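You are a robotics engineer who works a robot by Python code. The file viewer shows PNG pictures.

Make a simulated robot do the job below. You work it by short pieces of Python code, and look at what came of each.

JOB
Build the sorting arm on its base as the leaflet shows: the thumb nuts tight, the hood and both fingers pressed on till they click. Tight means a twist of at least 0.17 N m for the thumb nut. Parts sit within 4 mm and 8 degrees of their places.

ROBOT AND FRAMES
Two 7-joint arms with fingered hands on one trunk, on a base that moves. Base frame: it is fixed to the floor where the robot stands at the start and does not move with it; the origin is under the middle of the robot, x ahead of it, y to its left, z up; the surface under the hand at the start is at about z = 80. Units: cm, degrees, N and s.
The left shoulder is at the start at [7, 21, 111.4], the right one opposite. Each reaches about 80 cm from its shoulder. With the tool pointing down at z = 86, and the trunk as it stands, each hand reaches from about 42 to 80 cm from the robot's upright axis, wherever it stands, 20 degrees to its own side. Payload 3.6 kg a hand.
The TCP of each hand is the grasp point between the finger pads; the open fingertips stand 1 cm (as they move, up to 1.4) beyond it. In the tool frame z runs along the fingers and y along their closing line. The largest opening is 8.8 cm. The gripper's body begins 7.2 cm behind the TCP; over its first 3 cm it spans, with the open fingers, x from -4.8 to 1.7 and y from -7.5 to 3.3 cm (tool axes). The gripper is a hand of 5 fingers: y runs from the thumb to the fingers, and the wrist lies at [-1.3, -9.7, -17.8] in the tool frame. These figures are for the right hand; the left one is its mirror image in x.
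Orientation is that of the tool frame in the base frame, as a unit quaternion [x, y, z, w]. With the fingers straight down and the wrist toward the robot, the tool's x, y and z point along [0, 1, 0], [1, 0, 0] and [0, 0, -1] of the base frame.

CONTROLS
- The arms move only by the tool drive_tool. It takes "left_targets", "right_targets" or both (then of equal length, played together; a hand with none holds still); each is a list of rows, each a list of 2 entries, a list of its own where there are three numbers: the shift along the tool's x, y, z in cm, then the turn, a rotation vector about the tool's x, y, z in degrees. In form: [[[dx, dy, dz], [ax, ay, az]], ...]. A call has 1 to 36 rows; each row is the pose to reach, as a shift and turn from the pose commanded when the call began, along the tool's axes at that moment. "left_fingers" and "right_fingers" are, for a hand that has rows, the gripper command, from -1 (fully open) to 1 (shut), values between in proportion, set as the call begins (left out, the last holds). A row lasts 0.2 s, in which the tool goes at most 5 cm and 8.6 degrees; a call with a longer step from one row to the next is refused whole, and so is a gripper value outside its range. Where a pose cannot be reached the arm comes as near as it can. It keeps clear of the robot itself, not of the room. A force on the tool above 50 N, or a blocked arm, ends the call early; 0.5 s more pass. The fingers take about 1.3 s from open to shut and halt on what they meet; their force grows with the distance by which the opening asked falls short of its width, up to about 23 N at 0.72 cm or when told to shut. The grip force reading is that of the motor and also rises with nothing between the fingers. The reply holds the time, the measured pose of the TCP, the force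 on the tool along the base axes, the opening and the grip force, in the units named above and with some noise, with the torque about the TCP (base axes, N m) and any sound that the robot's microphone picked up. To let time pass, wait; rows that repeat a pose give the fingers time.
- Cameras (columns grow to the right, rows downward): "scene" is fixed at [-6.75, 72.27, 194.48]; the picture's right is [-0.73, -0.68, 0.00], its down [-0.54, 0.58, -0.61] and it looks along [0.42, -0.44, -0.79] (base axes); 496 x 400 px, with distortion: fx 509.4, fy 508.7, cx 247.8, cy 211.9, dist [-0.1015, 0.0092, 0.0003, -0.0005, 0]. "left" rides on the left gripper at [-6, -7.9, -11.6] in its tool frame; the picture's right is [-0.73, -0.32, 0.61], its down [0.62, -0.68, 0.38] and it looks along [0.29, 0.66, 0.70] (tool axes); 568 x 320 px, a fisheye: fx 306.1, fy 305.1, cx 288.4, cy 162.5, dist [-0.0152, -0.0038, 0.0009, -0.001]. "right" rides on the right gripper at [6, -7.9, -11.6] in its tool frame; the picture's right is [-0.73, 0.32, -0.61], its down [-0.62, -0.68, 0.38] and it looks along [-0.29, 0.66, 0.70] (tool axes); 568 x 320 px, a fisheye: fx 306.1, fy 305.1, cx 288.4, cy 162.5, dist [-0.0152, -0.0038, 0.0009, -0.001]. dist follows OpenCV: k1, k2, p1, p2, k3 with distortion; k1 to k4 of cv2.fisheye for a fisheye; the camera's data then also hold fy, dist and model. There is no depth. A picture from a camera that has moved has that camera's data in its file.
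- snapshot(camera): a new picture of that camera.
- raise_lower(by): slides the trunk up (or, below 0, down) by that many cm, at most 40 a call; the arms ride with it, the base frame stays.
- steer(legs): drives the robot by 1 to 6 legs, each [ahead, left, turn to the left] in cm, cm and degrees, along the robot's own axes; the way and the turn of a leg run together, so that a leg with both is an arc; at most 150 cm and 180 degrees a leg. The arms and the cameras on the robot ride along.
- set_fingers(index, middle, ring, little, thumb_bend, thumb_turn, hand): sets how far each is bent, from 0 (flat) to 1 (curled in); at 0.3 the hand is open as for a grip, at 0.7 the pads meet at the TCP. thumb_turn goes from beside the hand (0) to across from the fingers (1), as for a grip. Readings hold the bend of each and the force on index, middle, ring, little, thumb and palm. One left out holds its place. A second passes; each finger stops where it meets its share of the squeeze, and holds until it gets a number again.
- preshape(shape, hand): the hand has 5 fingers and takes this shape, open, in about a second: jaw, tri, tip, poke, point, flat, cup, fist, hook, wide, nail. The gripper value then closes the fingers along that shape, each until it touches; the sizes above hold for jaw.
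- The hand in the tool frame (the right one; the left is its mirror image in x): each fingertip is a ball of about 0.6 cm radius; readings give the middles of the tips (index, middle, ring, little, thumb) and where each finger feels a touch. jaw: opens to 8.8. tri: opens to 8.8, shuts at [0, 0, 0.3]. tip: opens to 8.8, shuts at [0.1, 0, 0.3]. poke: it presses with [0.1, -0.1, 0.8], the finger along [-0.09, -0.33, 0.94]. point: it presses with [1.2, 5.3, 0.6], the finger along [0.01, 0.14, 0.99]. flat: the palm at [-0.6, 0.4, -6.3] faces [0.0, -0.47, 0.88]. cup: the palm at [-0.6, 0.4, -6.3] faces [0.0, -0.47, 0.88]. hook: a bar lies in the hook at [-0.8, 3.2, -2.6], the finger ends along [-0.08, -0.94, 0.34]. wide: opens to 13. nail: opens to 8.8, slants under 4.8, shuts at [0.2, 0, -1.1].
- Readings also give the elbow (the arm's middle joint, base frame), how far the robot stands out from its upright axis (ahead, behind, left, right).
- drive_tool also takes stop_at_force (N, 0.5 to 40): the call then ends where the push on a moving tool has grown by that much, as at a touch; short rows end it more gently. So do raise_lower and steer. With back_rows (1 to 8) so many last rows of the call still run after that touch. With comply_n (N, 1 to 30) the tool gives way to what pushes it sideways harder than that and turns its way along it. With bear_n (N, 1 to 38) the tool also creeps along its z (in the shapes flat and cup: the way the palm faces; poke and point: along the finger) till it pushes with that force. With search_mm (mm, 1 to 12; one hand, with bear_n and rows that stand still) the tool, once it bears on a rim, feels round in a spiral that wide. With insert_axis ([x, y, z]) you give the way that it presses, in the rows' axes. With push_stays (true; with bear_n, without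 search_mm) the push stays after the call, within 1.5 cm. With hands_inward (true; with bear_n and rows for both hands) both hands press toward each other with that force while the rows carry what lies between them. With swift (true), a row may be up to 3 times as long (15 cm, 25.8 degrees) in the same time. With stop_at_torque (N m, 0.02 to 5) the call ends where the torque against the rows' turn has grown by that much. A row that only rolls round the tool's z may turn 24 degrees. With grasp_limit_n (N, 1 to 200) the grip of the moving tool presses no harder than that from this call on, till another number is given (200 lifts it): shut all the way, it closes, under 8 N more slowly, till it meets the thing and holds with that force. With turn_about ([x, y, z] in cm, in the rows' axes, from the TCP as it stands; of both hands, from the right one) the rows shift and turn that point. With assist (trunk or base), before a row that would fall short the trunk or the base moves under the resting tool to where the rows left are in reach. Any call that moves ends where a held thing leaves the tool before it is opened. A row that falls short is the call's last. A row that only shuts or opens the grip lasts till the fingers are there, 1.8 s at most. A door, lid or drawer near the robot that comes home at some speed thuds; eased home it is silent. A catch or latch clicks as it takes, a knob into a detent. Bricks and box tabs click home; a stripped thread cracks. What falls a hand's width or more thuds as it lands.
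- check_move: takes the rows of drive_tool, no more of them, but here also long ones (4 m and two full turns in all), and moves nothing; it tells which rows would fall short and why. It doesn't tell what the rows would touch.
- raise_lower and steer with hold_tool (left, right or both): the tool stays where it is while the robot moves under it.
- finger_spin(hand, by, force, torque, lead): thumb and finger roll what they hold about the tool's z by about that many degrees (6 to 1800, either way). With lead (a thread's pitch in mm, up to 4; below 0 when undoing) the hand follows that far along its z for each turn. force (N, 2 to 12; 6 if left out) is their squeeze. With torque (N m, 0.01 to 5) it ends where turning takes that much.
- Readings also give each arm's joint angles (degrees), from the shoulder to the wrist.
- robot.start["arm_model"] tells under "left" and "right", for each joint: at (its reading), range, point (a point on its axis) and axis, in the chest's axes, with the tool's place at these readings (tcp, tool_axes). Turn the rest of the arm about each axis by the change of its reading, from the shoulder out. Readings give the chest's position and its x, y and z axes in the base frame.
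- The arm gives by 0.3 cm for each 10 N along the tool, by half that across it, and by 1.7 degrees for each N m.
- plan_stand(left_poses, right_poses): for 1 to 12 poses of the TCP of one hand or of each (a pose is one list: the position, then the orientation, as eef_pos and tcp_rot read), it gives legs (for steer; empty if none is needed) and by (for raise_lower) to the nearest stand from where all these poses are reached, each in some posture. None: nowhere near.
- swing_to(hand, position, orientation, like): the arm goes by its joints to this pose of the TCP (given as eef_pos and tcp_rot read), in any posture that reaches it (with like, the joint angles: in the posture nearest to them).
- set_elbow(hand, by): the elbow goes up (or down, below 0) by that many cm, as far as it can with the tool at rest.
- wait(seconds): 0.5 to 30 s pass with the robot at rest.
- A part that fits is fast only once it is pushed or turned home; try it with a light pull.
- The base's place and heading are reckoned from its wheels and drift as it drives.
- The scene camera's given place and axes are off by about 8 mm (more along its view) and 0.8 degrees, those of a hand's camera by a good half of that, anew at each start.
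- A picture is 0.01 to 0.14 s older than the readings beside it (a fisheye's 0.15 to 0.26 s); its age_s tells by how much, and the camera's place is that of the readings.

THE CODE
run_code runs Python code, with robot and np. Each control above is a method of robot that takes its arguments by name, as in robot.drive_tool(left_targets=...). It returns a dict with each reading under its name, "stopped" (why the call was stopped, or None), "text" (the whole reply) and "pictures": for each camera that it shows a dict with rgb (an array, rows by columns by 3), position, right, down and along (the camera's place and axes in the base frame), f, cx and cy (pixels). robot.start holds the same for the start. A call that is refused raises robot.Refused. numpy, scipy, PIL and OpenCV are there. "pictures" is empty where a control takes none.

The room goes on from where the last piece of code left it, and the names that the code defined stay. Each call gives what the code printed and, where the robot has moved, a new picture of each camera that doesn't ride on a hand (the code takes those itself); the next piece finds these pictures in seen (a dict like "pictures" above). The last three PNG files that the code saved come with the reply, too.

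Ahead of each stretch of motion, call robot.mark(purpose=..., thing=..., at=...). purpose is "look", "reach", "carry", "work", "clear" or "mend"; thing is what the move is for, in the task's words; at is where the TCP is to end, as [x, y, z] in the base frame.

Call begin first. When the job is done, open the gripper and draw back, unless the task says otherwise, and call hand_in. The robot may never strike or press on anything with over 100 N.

Request:
begin()

```text
The code runs in /workdir/runs/start0.
time: 0.0
left_eef_pos: [35.98, 39.07, 103.17]
left_tcp_rot: [0.707, 0.708, -0.001, 0.0]
left_force: [-0.1, 0.3, 0.2]
left_torque: [-0.01, -0.01, 0.0]
left_gripper_width: 8.79
left_gripper_force: 0.1
left_shape: jaw
left_bend: [0.3, 0.3, 0.3, 0.3, 0.3, 0.97]
left_finger forces: [0.0, 0.0, 0.0, 0.1, 0.0, 0.0]
left_fingertips: [[-0.45, 4.86, 0.22], [0.9, 5.01, 0.26], [2.27, 4.98, 0.09], [3.57, 4.82, -1.64], [0.0, -4.98, 0.03]]
left_joint angles: [-63.9, 73.8, 90.7, 134.3, 85.3, -80.9, 28.4]
left_elbow: [1.9, 51.41, 109.05]
right_eef_pos: [55.04, -4.8, 112.01]
right_tcp_rot: [0.707, 0.707, 0.0, -0.001]
right_force: [1.1, 0.1, 0.5]
right_torque: [-0.03, -0.01, 0.01]
right_gripper_width: 8.76
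right_gripper_force: 0.0
right_shape: jaw
right_bend: [0.3, 0.3, 0.3, 0.3, 0.3, 0.97]
right_finger forces: [0.1, 0.0, 0.1, 0.0, 0.1, 0.1]
right_fingertips: [[0.55, 4.91, 0.19], [-0.92, 5.1, 0.24], [-2.28, 5.06, -0.05], [-3.57, 4.73, -1.64], [0.04, -5.02, 0.07]]
right_joint angles: [121.5, 26.2, -97.2, 94.5, 84.2, -80.9, 69.2]
right_elbow: [31.94, -31.88, 126.23]
trunk travel left (down, up): [-65.0, 29.0]
robot x, y, heading: [0.14, 0.24, 0.1]
stands out: [61.4, 26.7, 57.7, 38.3]
chest position: [0.27, 0.25, 111.4]
chest axes: [[1.0, 0.0, -0.002], [0.0, 1.0, -0.0012], [0.002, 0.0012, 1.0]]
at 0 s; pictures: scene
```

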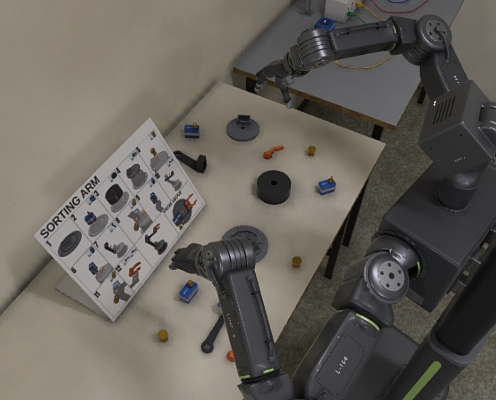

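```python
from PIL import Image
import cv2, json
print(robot.start.keys())
print(robot.start['arm_model'])
def save(p,name,scale=2):
    im=Image.fromarray(p['rgb']); im=im.resize((im.width*scale,im.height*scale),Image.LANCZOS); im.save(name)
P={}
for c in ['scene','left','right']:
    r=robot.snapshot(camera=c)
    P[c]=r['pictures'][c]
    print({k:v for k,v in P[c].items() if k!='rgb'})
    save(P[c],c+'.png',3 if c=='scene' else 2)
```

```text
dict_keys(['stopped', 'text', 'time', 'left_eef_pos', 'left_tcp_rot', 'left_force', 'left_torque', 'left_gripper_width', 'left_gripper_force', 'left_shape', 'left_bend', 'left_finger forces', 'left_fingertips', 'left_joint angles', 'left_elbow', 'right_eef_pos', 'right_tcp_rot', 'right_force', 'right_torque', 'right_gripper_width', 'right_gripper_force', 'right_shape', 'right_bend', 'right_finger forces', 'right_fingertips', 'right_joint angles', 'right_elbow', 'trunk travel left (down, up)', 'robot x, y, heading', 'stands out', 'chest position', 'chest axes', 'pictures', 'arm_model'])
{'left': {'at': [-63.85, 73.76, 90.7, 134.28, 85.32, -80.9, 28.41], 'range': [[-66.0, 170.0], [-23.0, 147.0], [-147.0, 147.0], [2.0, 144.0], [-164.0, 164.0], [-81.0, 81.0], [-172.0, 172.0]], 'point': [[6.78, 14.1, 0.05], [6.78, 20.9, 0.05], [4.47, 29.73, -1.08], [1.57, 51.16, -2.44], [10.13, 49.35, 1.9], [25.73, 40.03, 9.78], [29.05, 40.04, 5.4]], 'axis': [[0.0, -1.0, -0.0012], [0.4425, 0.0011, -0.8968], [0.2508, -0.9602, 0.1226], [0.453, 0.0045, -0.8915], [-0.7876, 0.4705, -0.3979], [-0.3793, -0.8791, -0.2888], [-0.6041, -0.0011, 0.7969]], 'slides': [False, False, False, False, False, False, False], 'tcp': [35.46, 38.8, -7.98], 'tool_axes': [[0.0001, 1.0, 0.0015], [1.0, -0.0001, 0.0029], [0.0029, 0.0015, -1.0]]}, 'right': {'at': [121.46, 26.15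, -97.17, 94.52, 84.16, -80.86, 69.19], 'range': [[-66.0, 170.0], [-23.0, 147.0], [-147.0, 147.0], [2.0, 144.0], [-164.0, 164.0], [-81.0, 81.0], [-172.0, 172.0]], 'point': [[6.78, -14.37, 0.01], [6.78, -21.16, 0.0], [13.82, -25.22, 4.32], [31.51, -32.11, 14.76], [37.34, -24.59, 16.96], [44.79, -6.32, 18.67], [48.11, -6.32, 14.29]], 'axis': [[0.0, -1.0, -0.0012], [0.5236, 0.001, -0.852], [0.7647, -0.4413, 0.4695], [-0.4726, 0.111, 0.8742], [0.3763, 0.9225, 0.0863], [0.7447, -0.3566, 0.5642], [0.604, 0.0004, -0.797]], 'slides': [False, False, False, False, False, False, False], 'tcp': [54.53, -5.05, 0.91], 'tool_axes': [[0.0008, 1.0, 0.0012], [1.0, -0.0008, 0.0027], [0.0027, 0.0012, -1.0]]}}
{'position': array([ -6.75,  72.27, 194.48]), 'right': array([-0.7305, -0.6829,  0.    ]), 'down': array([-0.5418,  0.5796, -0.6086]), 'along': array([ 0.4156, -0.4446, -0.7934]), 'f': 509.4, 'cx': 247.8, 'cy': 211.9, 'fy': 508.7, 'dist': array([-0.1015,  0.0092,  0.0003, -0.0005,  0.    ]), 'model': 'radial', 'age_s': 0.071}
{'position': array([ 28.02,  33.07, 114.75]), 'right': array([-0.3218, -0.7274, -0.606 ]), 'down': array([-0.6823,  0.622 , -0.3844]), 'along': array([ 0.6565,  0.2897, -0.6964]), 'f': 306.1, 'cx': 288.4, 'cy': 162.5, 'fy': 305.1, 'dist': array([-0.0152, -0.0038,  0.0009, -0.001 ]), 'model': 'fisheye', 'age_s': 0.239}
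{'position': array([ 47.18,   1.35, 123.78]), 'right': array([ 0.3225, -0.7248,  0.6087]), 'down': array([-0.6817, -0.624 , -0.3819]), 'along': array([ 0.6567, -0.2918, -0.6954]), 'f': 306.1, 'cx': 288.4, 'cy': 162.5, 'fy': 305.1, 'dist': array([-0.0152, -0.0038,  0.0009, -0.001 ]), 'model': 'fisheye', 'age_s': 0.158}
at 0 s; pictures: scene.png, left.png, right.png
```

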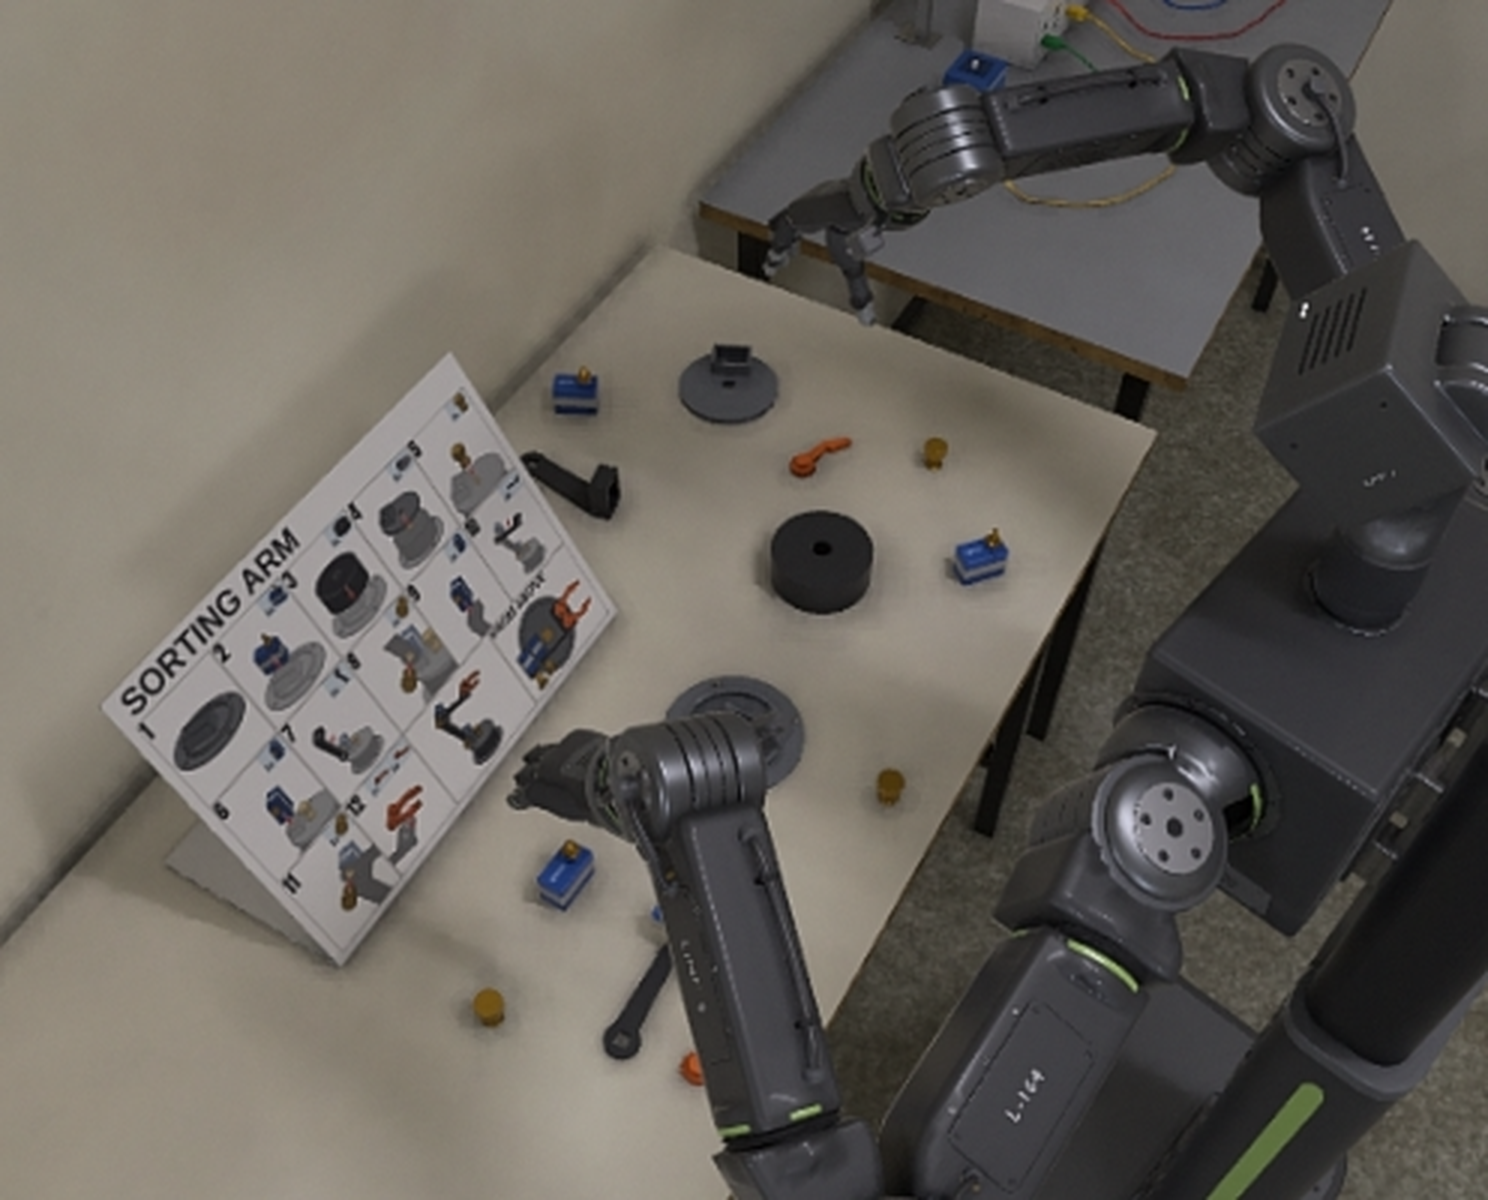

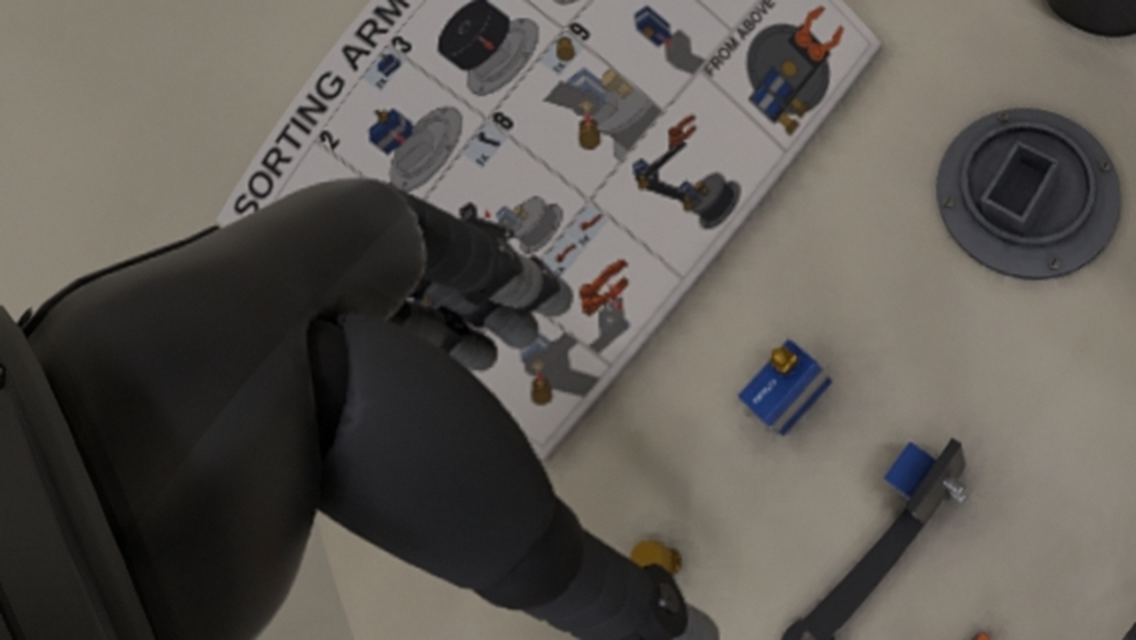

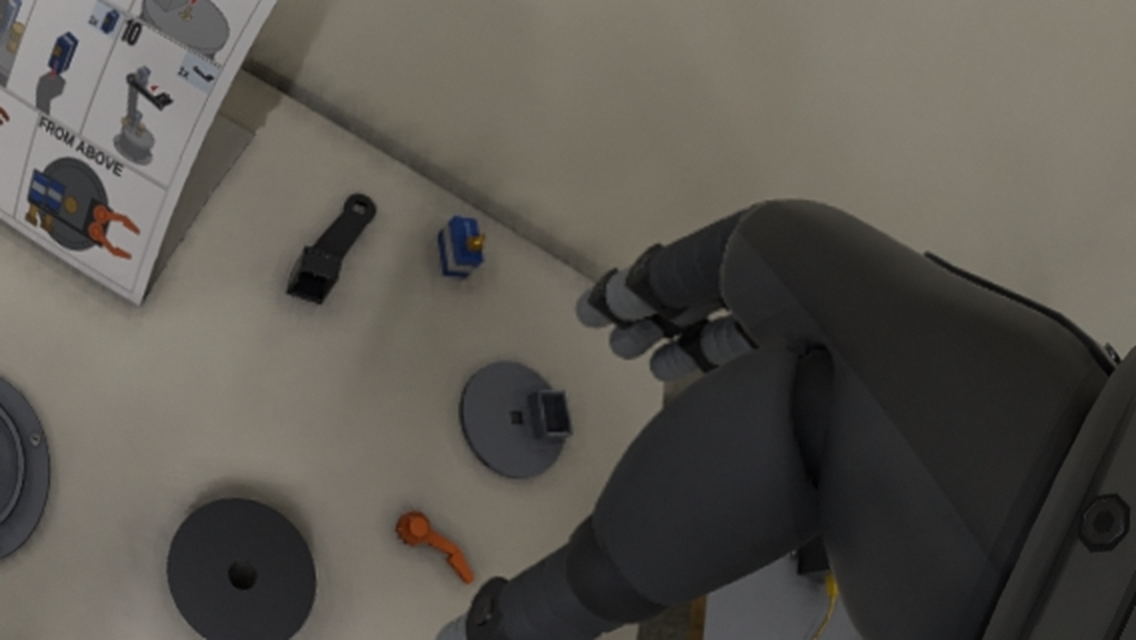

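```python
from scipy.spatial.transform import Rotation as Rot
from scipy.optimize import least_squares
np.set_printoptions(precision=2,suppress=True,linewidth=160)
def Kmat(p): return np.array([[p['f'],0,p['cx']],[0,p['fy'],p['cy']],[0,0,1.]])
def Rcam(p):
    M=np.array([p['right'],p['down'],p['along']],float)
    u,s,vt=np.linalg.svd(M); return u@vt
def proj(p,X):
    X=np.atleast_2d(np.array(X,float)); c=(X-p['position'])@Rcam(p).T
    d=p['dist']
    if p['model']=='fisheye':
        r=np.hypot(c[:,0],c[:,1]); th=np.arctan2(r,c[:,2])
        td=th*(1+d[0]*th**2+d[1]*th**4+d[2]*th**6+d[3]*th**8)
        s=td/np.maximum(r,1e-9); x=c[:,0]*s; y=c[:,1]*s
    else:
        a=c[:,0]/c[:,2]; b=c[:,1]/c[:,2]; r2=a*a+b*b
        k=1+d[0]*r2+d[1]*r2**2+d[4]*r2**3
        x=a*k+2*d[2]*a*b+d[3]*(r2+2*a*a); y=b*k+d[2]*(r2+2*b*b)+2*d[3]*a*b
    return np.c_[p['f']*x+p['cx'],p['fy']*y+p['cy']]
def ray(p,uv):
    uv=np.array(uv,float).reshape(-1,1,2)
    if p['model']=='fisheye':
        n=cv2.fisheye.undistortPoints(uv,Kmat(p),np.array(p['dist'],float)).reshape(-1,2)
    else:
        n=cv2.undistortPointsIter(uv,Kmat(p),np.array(p['dist'],float),None,None,(3,50,1e-9)).reshape(-1,2)
    v=np.c_[n,np.ones(len(n))]@Rcam(p)
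    return v/np.linalg.norm(v,axis=1)[:,None]
def onz(p,uv,z):
    v=ray(p,uv); t=(z-p['position'][2])/v[:,2]
    return np.squeeze(p['position']+v*t[:,None])
def tri(obs):
    A=np.zeros((3,3));b=np.zeros(3)
    for p,uv in obs:
        v=ray(p,uv)[0]; M=np.eye(3)-np.outer(v,v); A+=M; b+=M@p['position']
    X=np.linalg.solve(A,b)
    return X,[np.round(proj(p,X)[0]-np.array(uv),1) for p,uv in obs]
def snap(c,n=6):
    ps=[robot.snapshot(camera=c)['pictures'][c] for i in range(n)]
    p=dict(ps[-1]); p['rgb']=np.mean([q['rgb'].astype(np.float32) for q in ps],0)
    for k in ['position','right','down','along']: p[k]=np.mean([q[k] for q in ps],0)
    return p
def u8(a,g=1.0): return np.clip(255*(np.clip(a,0,255)/255.)**g,0,255).astype(np.uint8)
def plane(p,o,ex,ey,w,h,ppc):
    gx,gy=np.meshgrid((np.arange(int(w*ppc))+.5)/ppc,(np.arange(int(h*ppc))+.5)/ppc)
    X=np.array(o)+gx.reshape(-1,1)*np.array(ex)+gy.reshape(-1,1)*np.array(ey)
    uv=proj(p,X).astype(np.float32).reshape(gx.shape+(2,))
    return cv2.remap(p['rgb'].astype(np.float32),uv[...,0],uv[...,1],cv2.INTER_LANCZOS4)
S0=snap('scene',16);L0=snap('left',16);R0=snap('right',16)
def px(x,y,s): return [(x+.5)/s-.5,(y+.5)/s-.5]
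print('leaflet BR',tri([(S0,px(618,611,3)),(L0,px(881,43,2)),(R0,px(140,304,2))]))
print('leaflet BL',tri([(S0,px(340,966,3)),(L0,px(547,459,2))]))
print('leaflet TL',tri([(S0,px(101,708,3)),(L0,px(217,222,2))]))
print('hood hole',tri([(S0,px(822,548,3)),(R0,px(242,575,2))]))
print('turn hole',tri([(S0,px(729,384,3)),(R0,px(516,417,2))]))
print('servo shaft',tri([(S0,px(584,373,3)),(R0,px(478,242,2))]))
print('servo shaft2',tri([(S0,px(572,848,3)),(L0,px(783,357,2))]))
print('table corner',onz(S0,px(1157,431,3),80),onz(S0,px(660,243,3),80),onz(S0,px(830,1030,3),80))
```

```text
leaflet BR (array([61.87, 14.39, 81.57]), [array([4.6, 1.5]), array([-5.1,  0.5]), array([ 2.5, -3.6])])
leaflet BL (array([54.03, 55.54, 78.58]), [array([1.6, 2.8]), array([-2.1, -4.4])])
leaflet TL (array([ 68.11,  59.16, 106.63]), [array([-0.1,  1.1]), array([-0.1, -1.6])])
hood hole (array([51.08, -1.6 , 86.18]), [array([3.4, 0.2]), array([-1. , -7.9])])
turn hole (array([ 75.76, -14.95,  81.19]), [array([2.9, 2.3]), array([ 2.7, -6.2])])
servo shaft (array([86.56, -3.5 , 83.45]), [array([1.6, 3. ]), array([ 4.2, -3.9])])
servo shaft2 (array([47.07, 35.47, 81.23]), [array([1.4, 2.3]), array([-2.7, -4.7])])
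table corner [ 40.   -42.07  80.  ] [100.84 -28.16  80.  ] [21.38 32.23 80.  ]
at 0 s; pictures: none, as the robot has not moved
```

```python
def leaf_from_scene():
    BL=onz(S0,px(340,966,3),80);BR=onz(S0,px(618,611,3),80)
    ex=(BR-BL)/np.linalg.norm(BR-BL)
    def f(q):
        TL=BL+q; TR=BR+q
        return np.r_[proj(S0,TL)[0]-px(101,708,3),proj(S0,TR)[0]-px(450,351,3),q@ex]
    q=least_squares(f,[12,3,26]); print(q.fun)
    return BL,BR,q.x
BL,BR,up=leaf_from_scene(); print(BL,BR,up,np.linalg.norm(BR-BL),np.linalg.norm(up))
ex=(BR-BL)/np.linalg.norm(BR-BL); ey=-up/np.linalg.norm(up)
for n,p in [('s',S0),('l',L0),('r',R0)]:
    im=plane(p,BL+up-ex*1.5-ey*1.5,ex,ey,46,33,36)
    Image.fromarray(u8(im*1.5)).save(f'leaf_{n}.png')
```

```text
[-0.36 -0.28  0.4   0.37  0.12]
[54.17 55.55 80.  ] [64.18 14.11 80.  ] [14.61  3.4  26.28] 42.62524144256796 30.256851463551527
at 0 s; pictures: leaf_s.png, leaf_l.png, leaf_r.png
```

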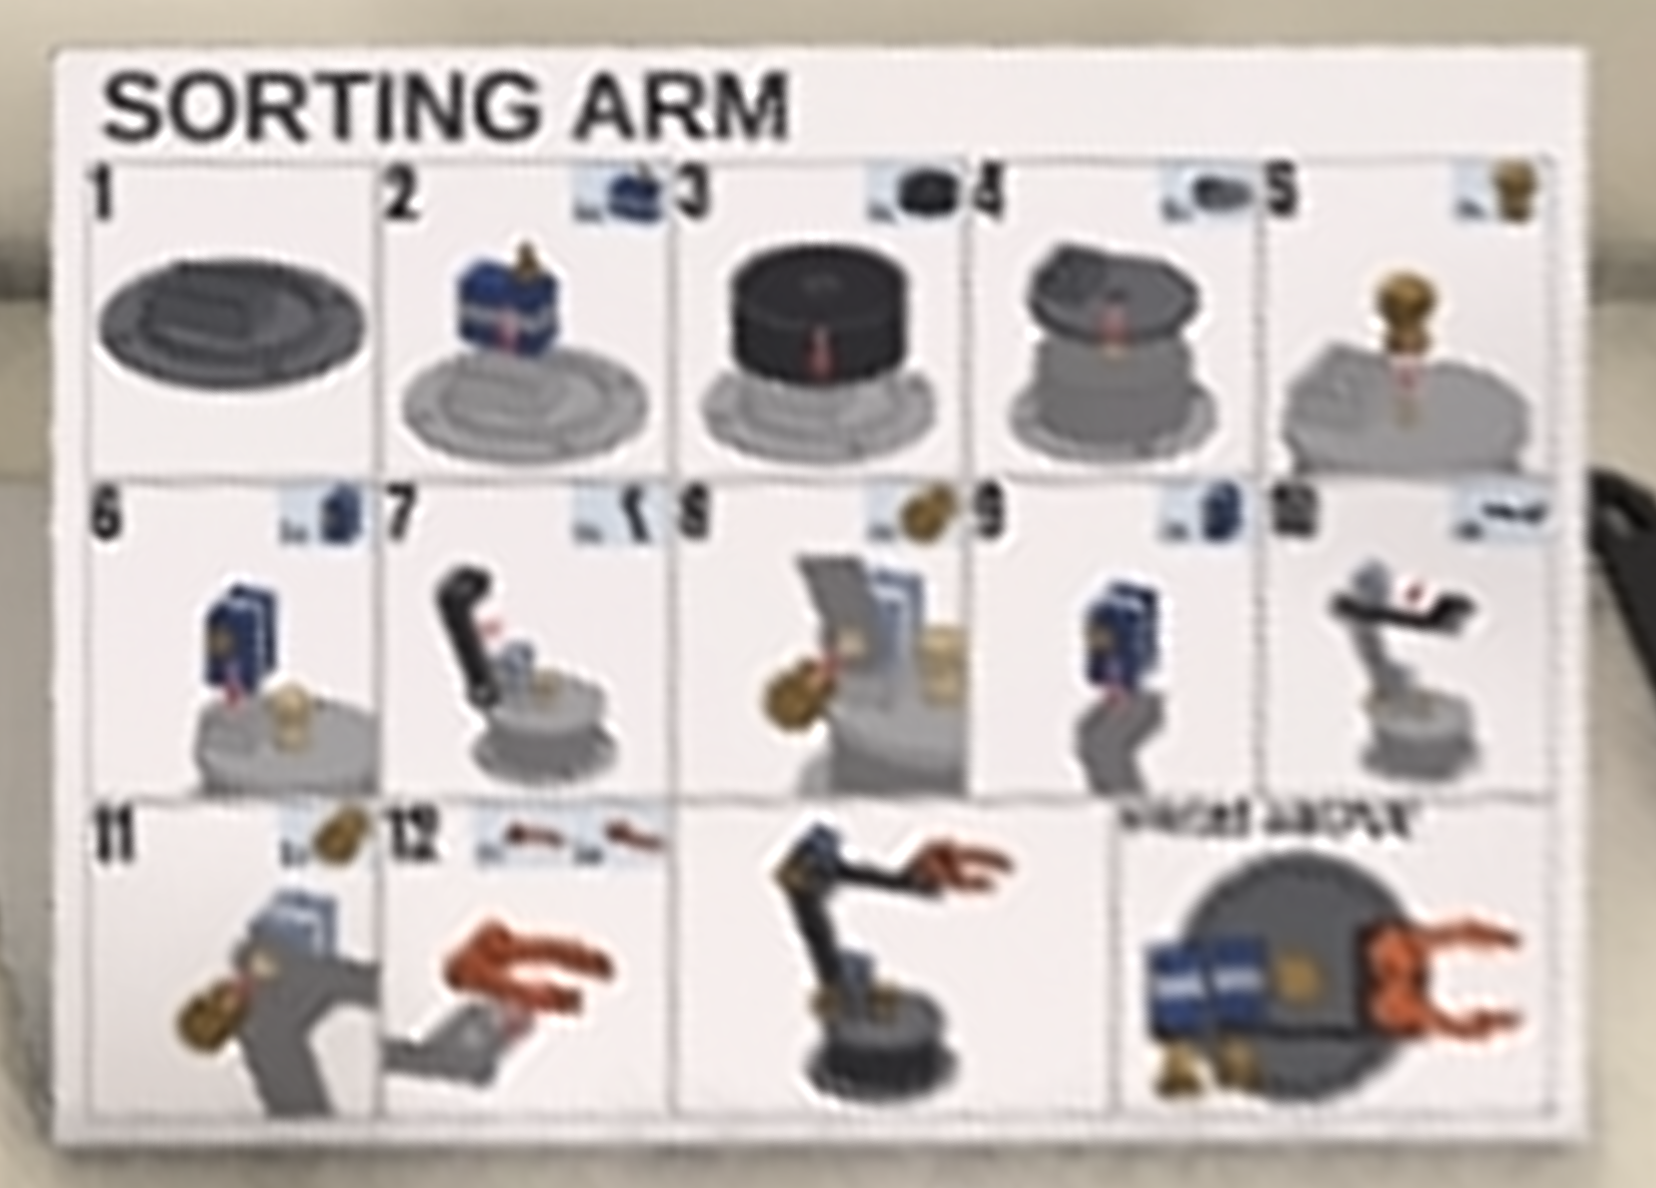

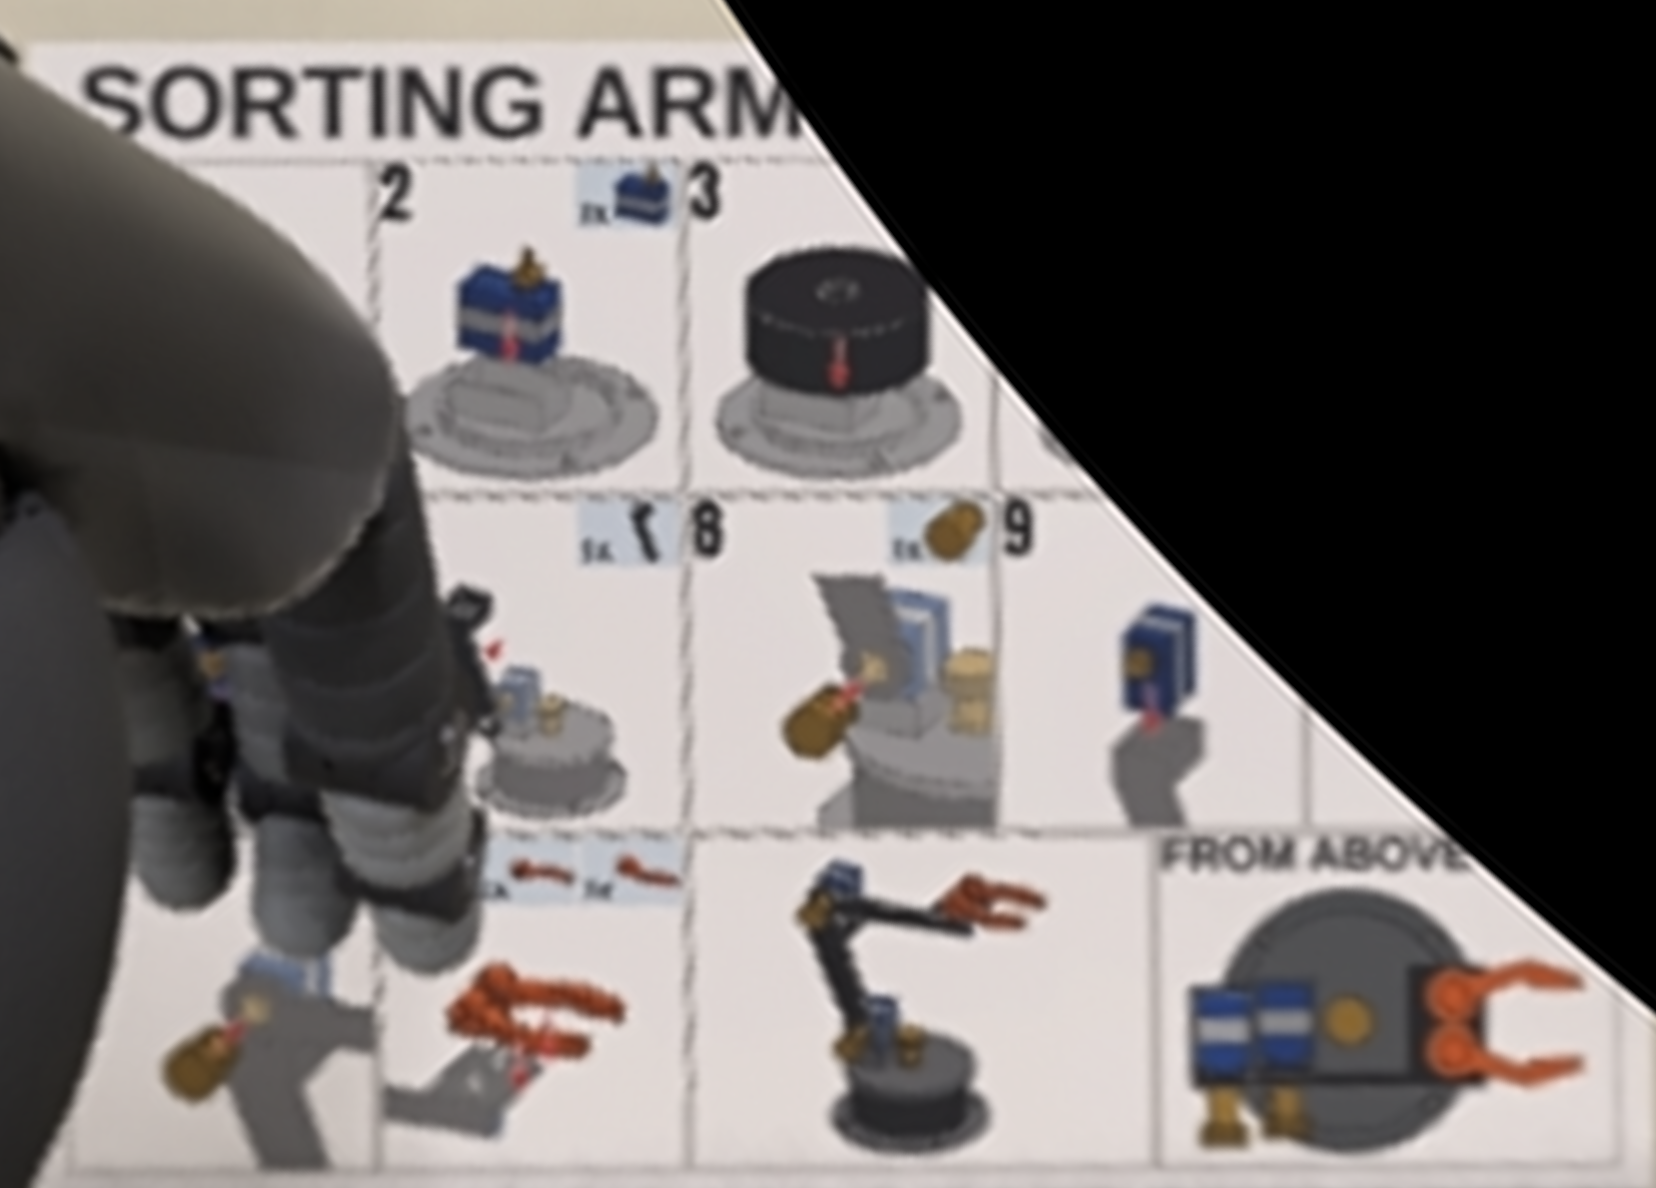

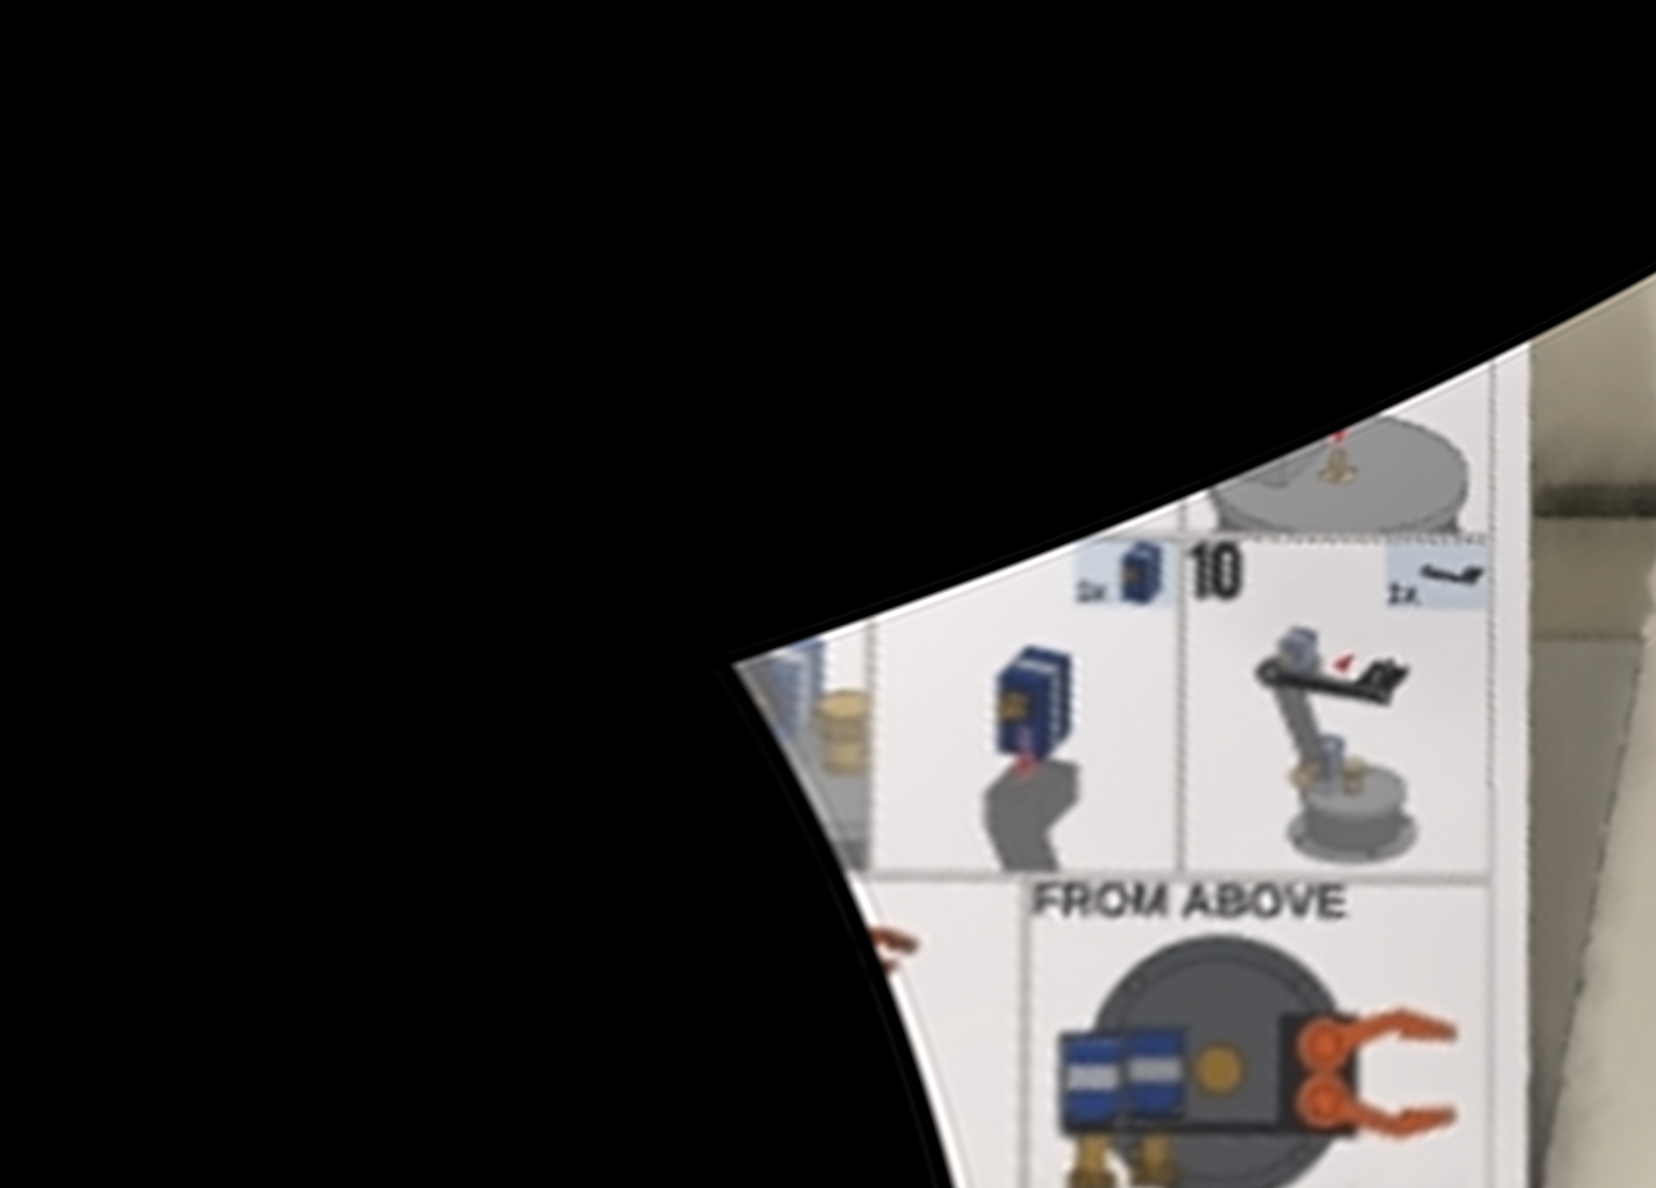

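```python
from PIL import ImageDraw
def top(p,x0,x1,y0,y1,z,ppc,name=None,gain=1.6,g=0.8,grid=5,marks=[]):
    # image: up = +x, left = +y
    im=plane(p,[x1,y1,z],[0,-1,0],[-1,0,0],y1-y0,x1-x0,ppc)
    I=Image.fromarray(u8(im*gain,g)); d=ImageDraw.Draw(I)
    if grid:
        for x in np.arange(np.ceil(x0/grid)*grid,x1+1e-6,grid):
            d.text((2,(x1-x)*ppc),f'{x:g}',fill=(255,255,0))
            for y in np.arange(np.ceil(y0/grid)*grid,y1+1e-6,grid):
                u,v=(y1-y)*ppc,(x1-x)*ppc
                d.line([u-3,v,u+3,v],fill=(255,0,0));d.line([u,v-3,u,v+3],fill=(255,0,0))
        for y in np.arange(np.ceil(y0/grid)*grid,y1+1e-6,grid): d.text(((y1-y)*ppc+2,2),f'{y:g}',fill=(255,255,0))
    for m in marks:
        m=np.array(m); d.line([((y1-a[1])*ppc,(x1-a[0])*ppc) for a in m],fill=(0,255,0))
    if name: I.save(name)
    return I
def crop(p,x0,y0,x1,y1,s,name=None,gain=1.5,g=0.75,lines=[],pts=[],ticks=True):
    a=p['rgb'][y0:y1,x0:x1].astype(np.float32)
    a=cv2.resize(a,None,fx=s,fy=s,interpolation=cv2.INTER_CUBIC)
    I=Image.fromarray(u8(a*gain,g)); d=ImageDraw.Draw(I)
    f=lambda uv:((uv[0]-x0+.5)*s-.5,(uv[1]-y0+.5)*s-.5)
    if ticks:
        for x in range((x0//10+1)*10,x1,10):
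            u=f((x,0))[0]; d.line([u,0,u,6],fill=(255,255,0)); d.text((u+2,4),str(x),fill=(255,255,0))
        for y in range((y0//10+1)*10,y1,10):
            v=f((0,y))[1]; d.line([0,v,6,v],fill=(255,255,0)); d.text((8,v-4),str(y),fill=(255,255,0))
    for L in lines: d.line([f(q) for q in proj(p,L)],fill=(0,255,0))
    for X in pts:
        u,v=f(proj(p,X)[0]); d.ellipse([u-2,v-2,u+2,v+2],outline=(255,0,255))
    if name: I.save(name)
    return I
top(S0,15,100,-45,65,80,14,'a.png')
crop(L0,355,45,568,320,5,'b.png')
crop(R0,70,85,300,320,6,'c.png')
```

```text
at 0 s; pictures: a.png, b.png, c.png
```

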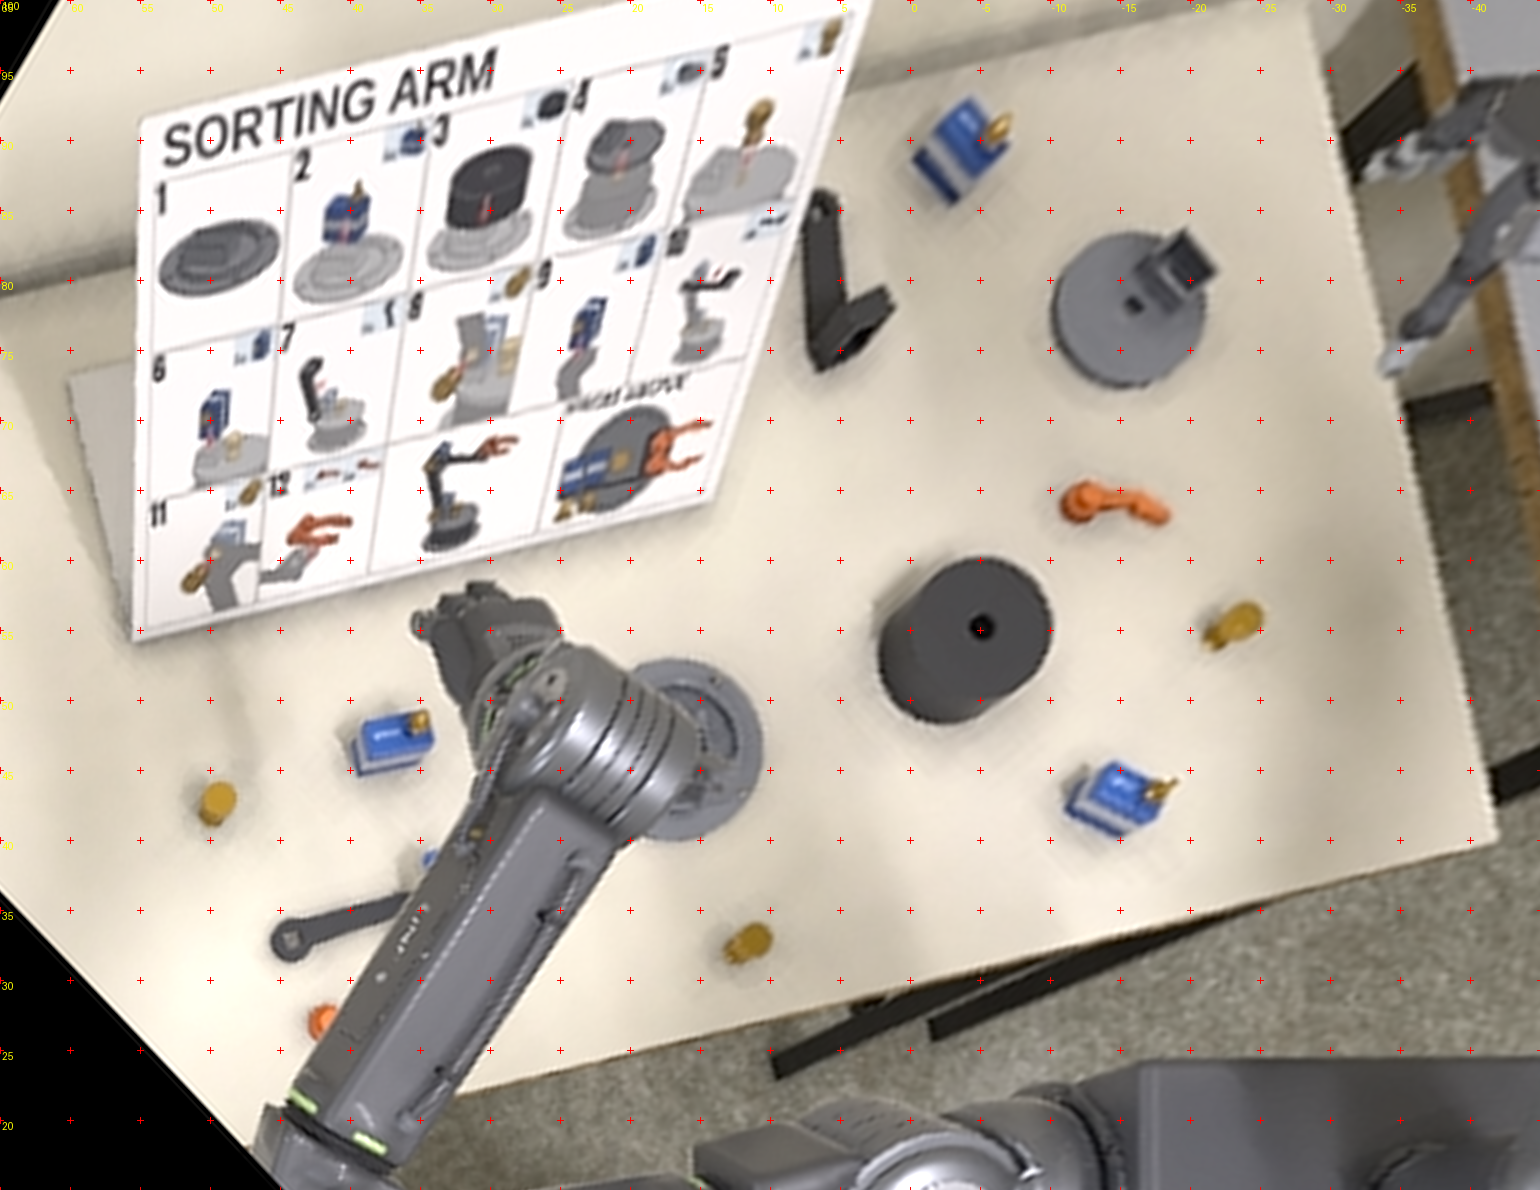

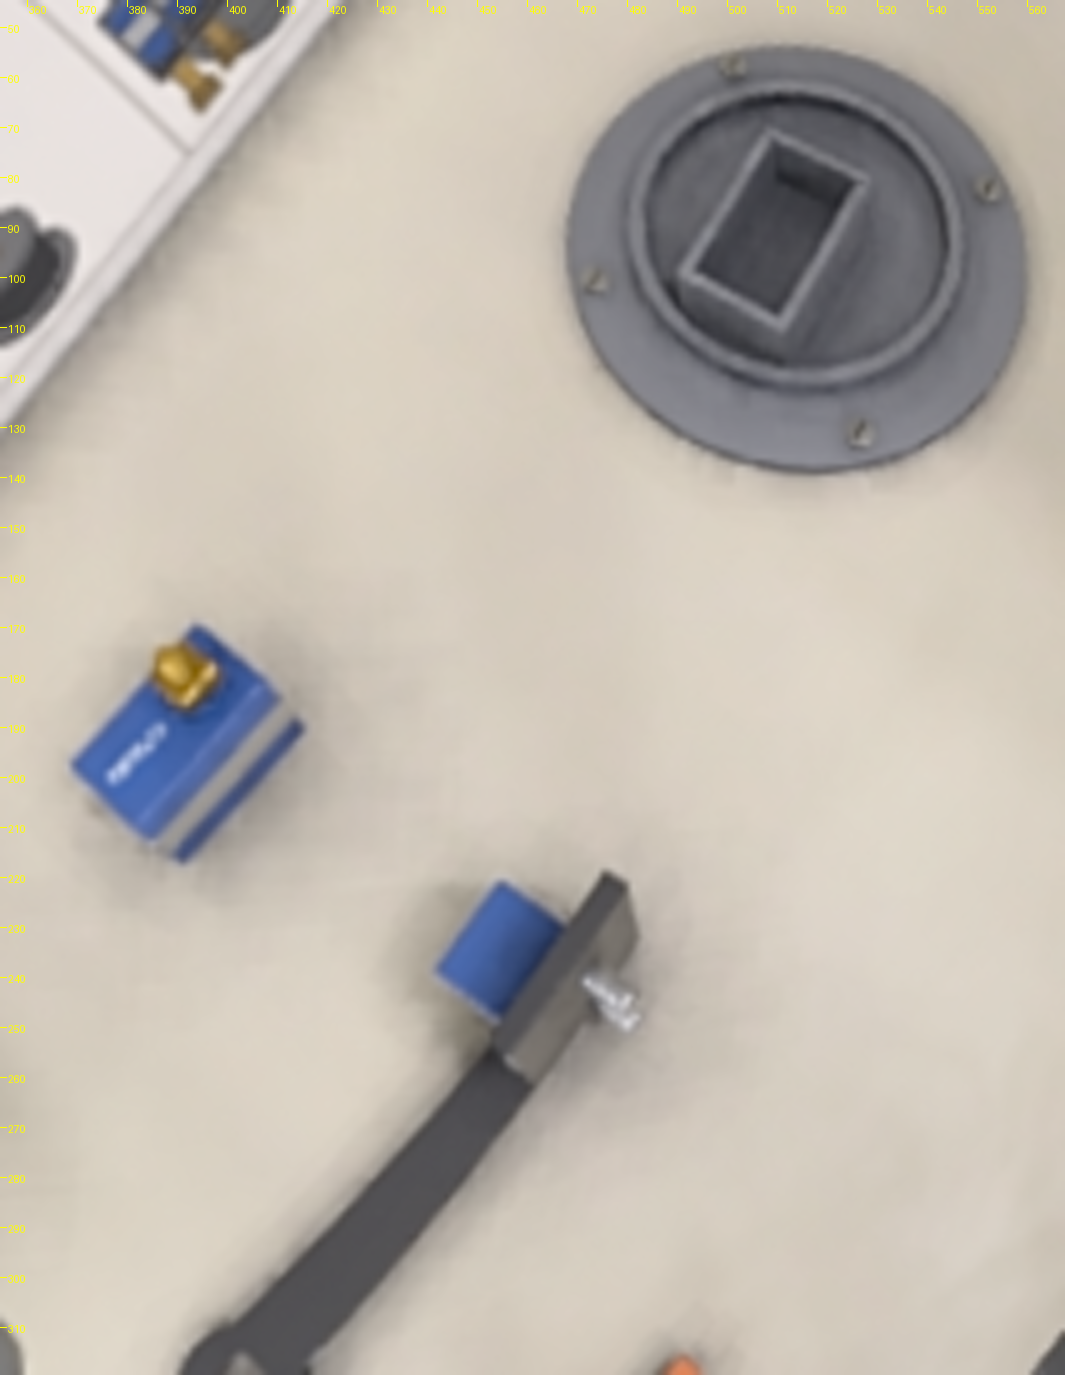

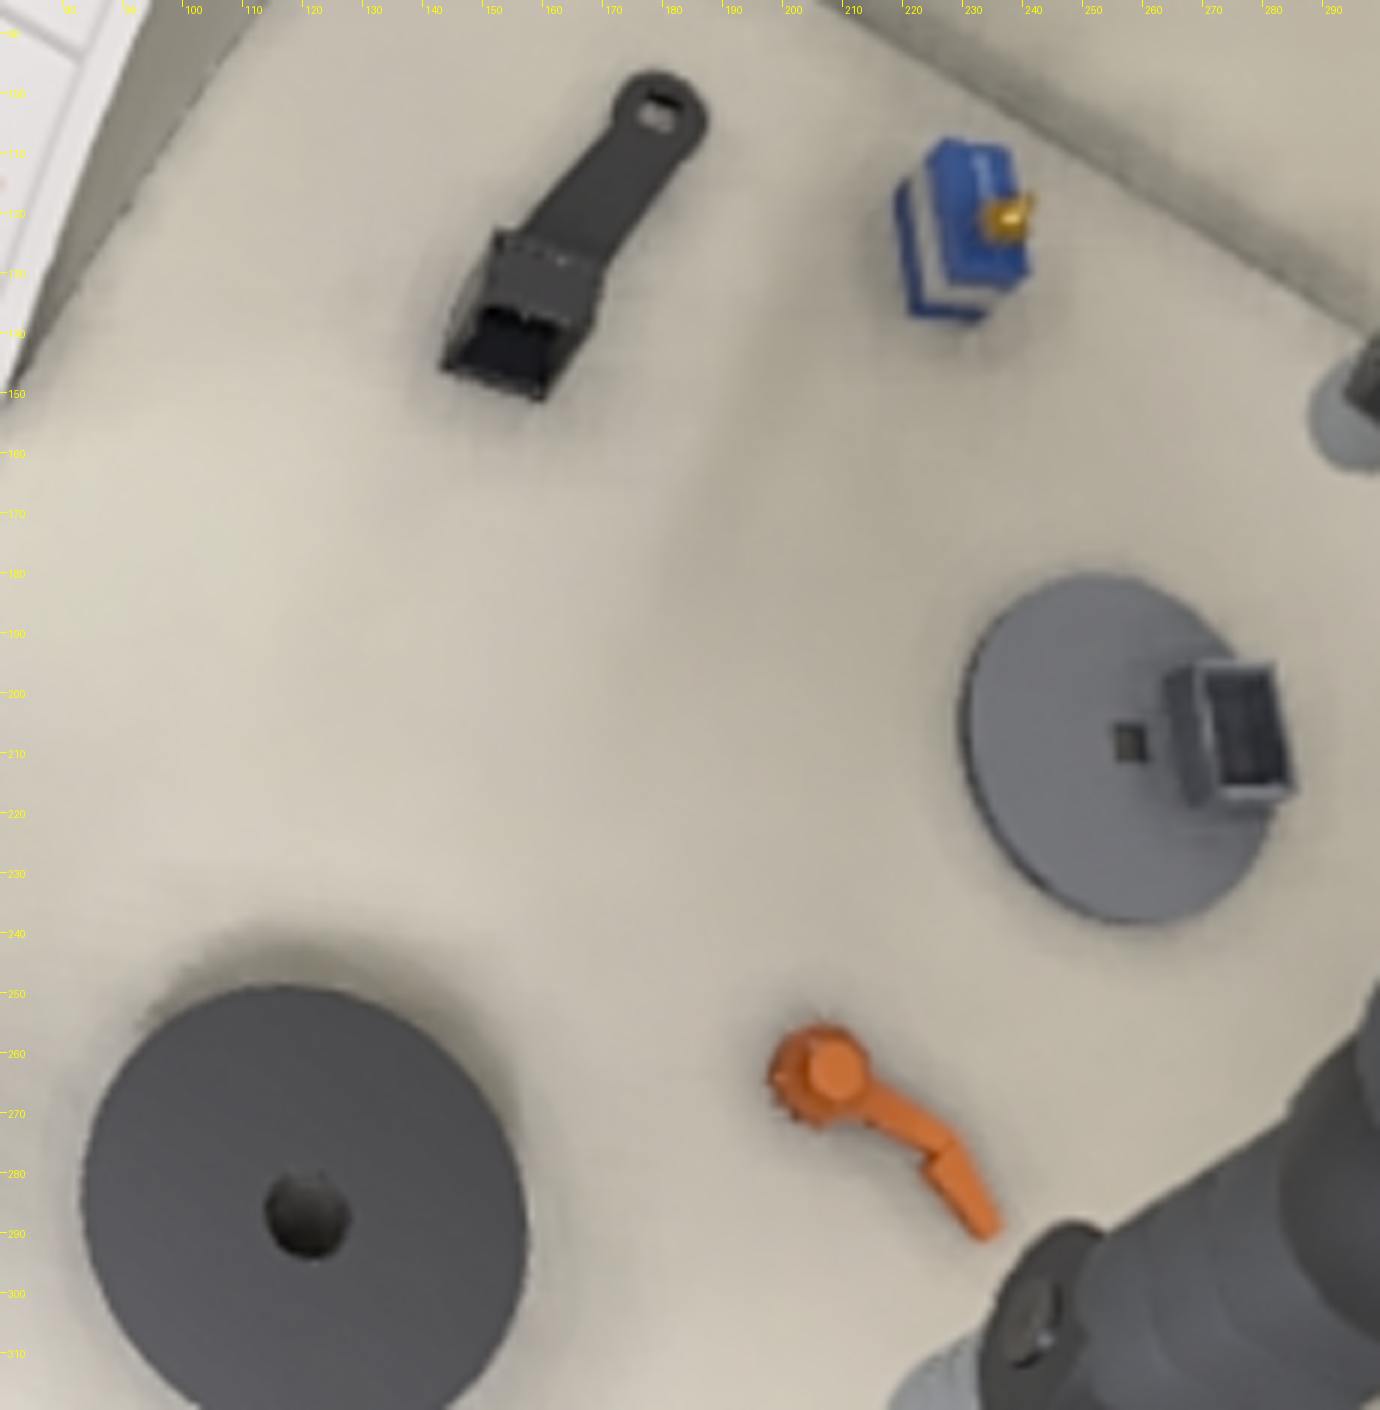

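```python
AM=robot.start['arm_model']
def rd():
    return robot.snapshot(camera='scene')
r=rd(); print([k for k in r.keys()]); print(r['text'][:1500])
def T_(R,t):
    T=np.eye(4);T[:3,:3]=R;T[:3,3]=t;return T
def pose(r,h): return T_(Rot.from_quat(r[h+'_tcp_rot']).as_matrix(),r[h+'_eef_pos'])
def xf(T,X): return np.array(X,float)@T[:3,:3].T+T[:3,3]
inv=np.linalg.inv
for h,p,nm in [('left',L0,'a.png'),('right',R0,'b.png')]:
    T=pose(robot.start,h); tips=xf(T,robot.start[h+'_fingertips'])
    lines=[]
    for t in tips:
        v=t-p['position'];v/=np.linalg.norm(v);a=np.cross(v,[0,0,1]);a/=np.linalg.norm(a);b=np.cross(v,a)
        th=np.linspace(0,2*np.pi,30)[:,None]; lines.append(t+0.6*(np.cos(th)*a+np.sin(th)*b))
    crop(p,200,100,400,320,5,nm,lines=lines,gain=2)
    print(h,xf(inv(T),p['position']),Rcam(p)@T[:3,:3])
```

```text
['stopped', 'text', 'taken', 'pictures']
taken
left [ -6.01  -7.98 -11.56] [[-0.73 -0.32  0.61]
 [ 0.62 -0.68  0.38]
 [ 0.29  0.66  0.7 ]]
right [  6.17  -7.88 -11.75] [[-0.72  0.32 -0.61]
 [-0.62 -0.68  0.38]
 [-0.29  0.66  0.69]]
at 0 s; pictures: a.png, b.png
```

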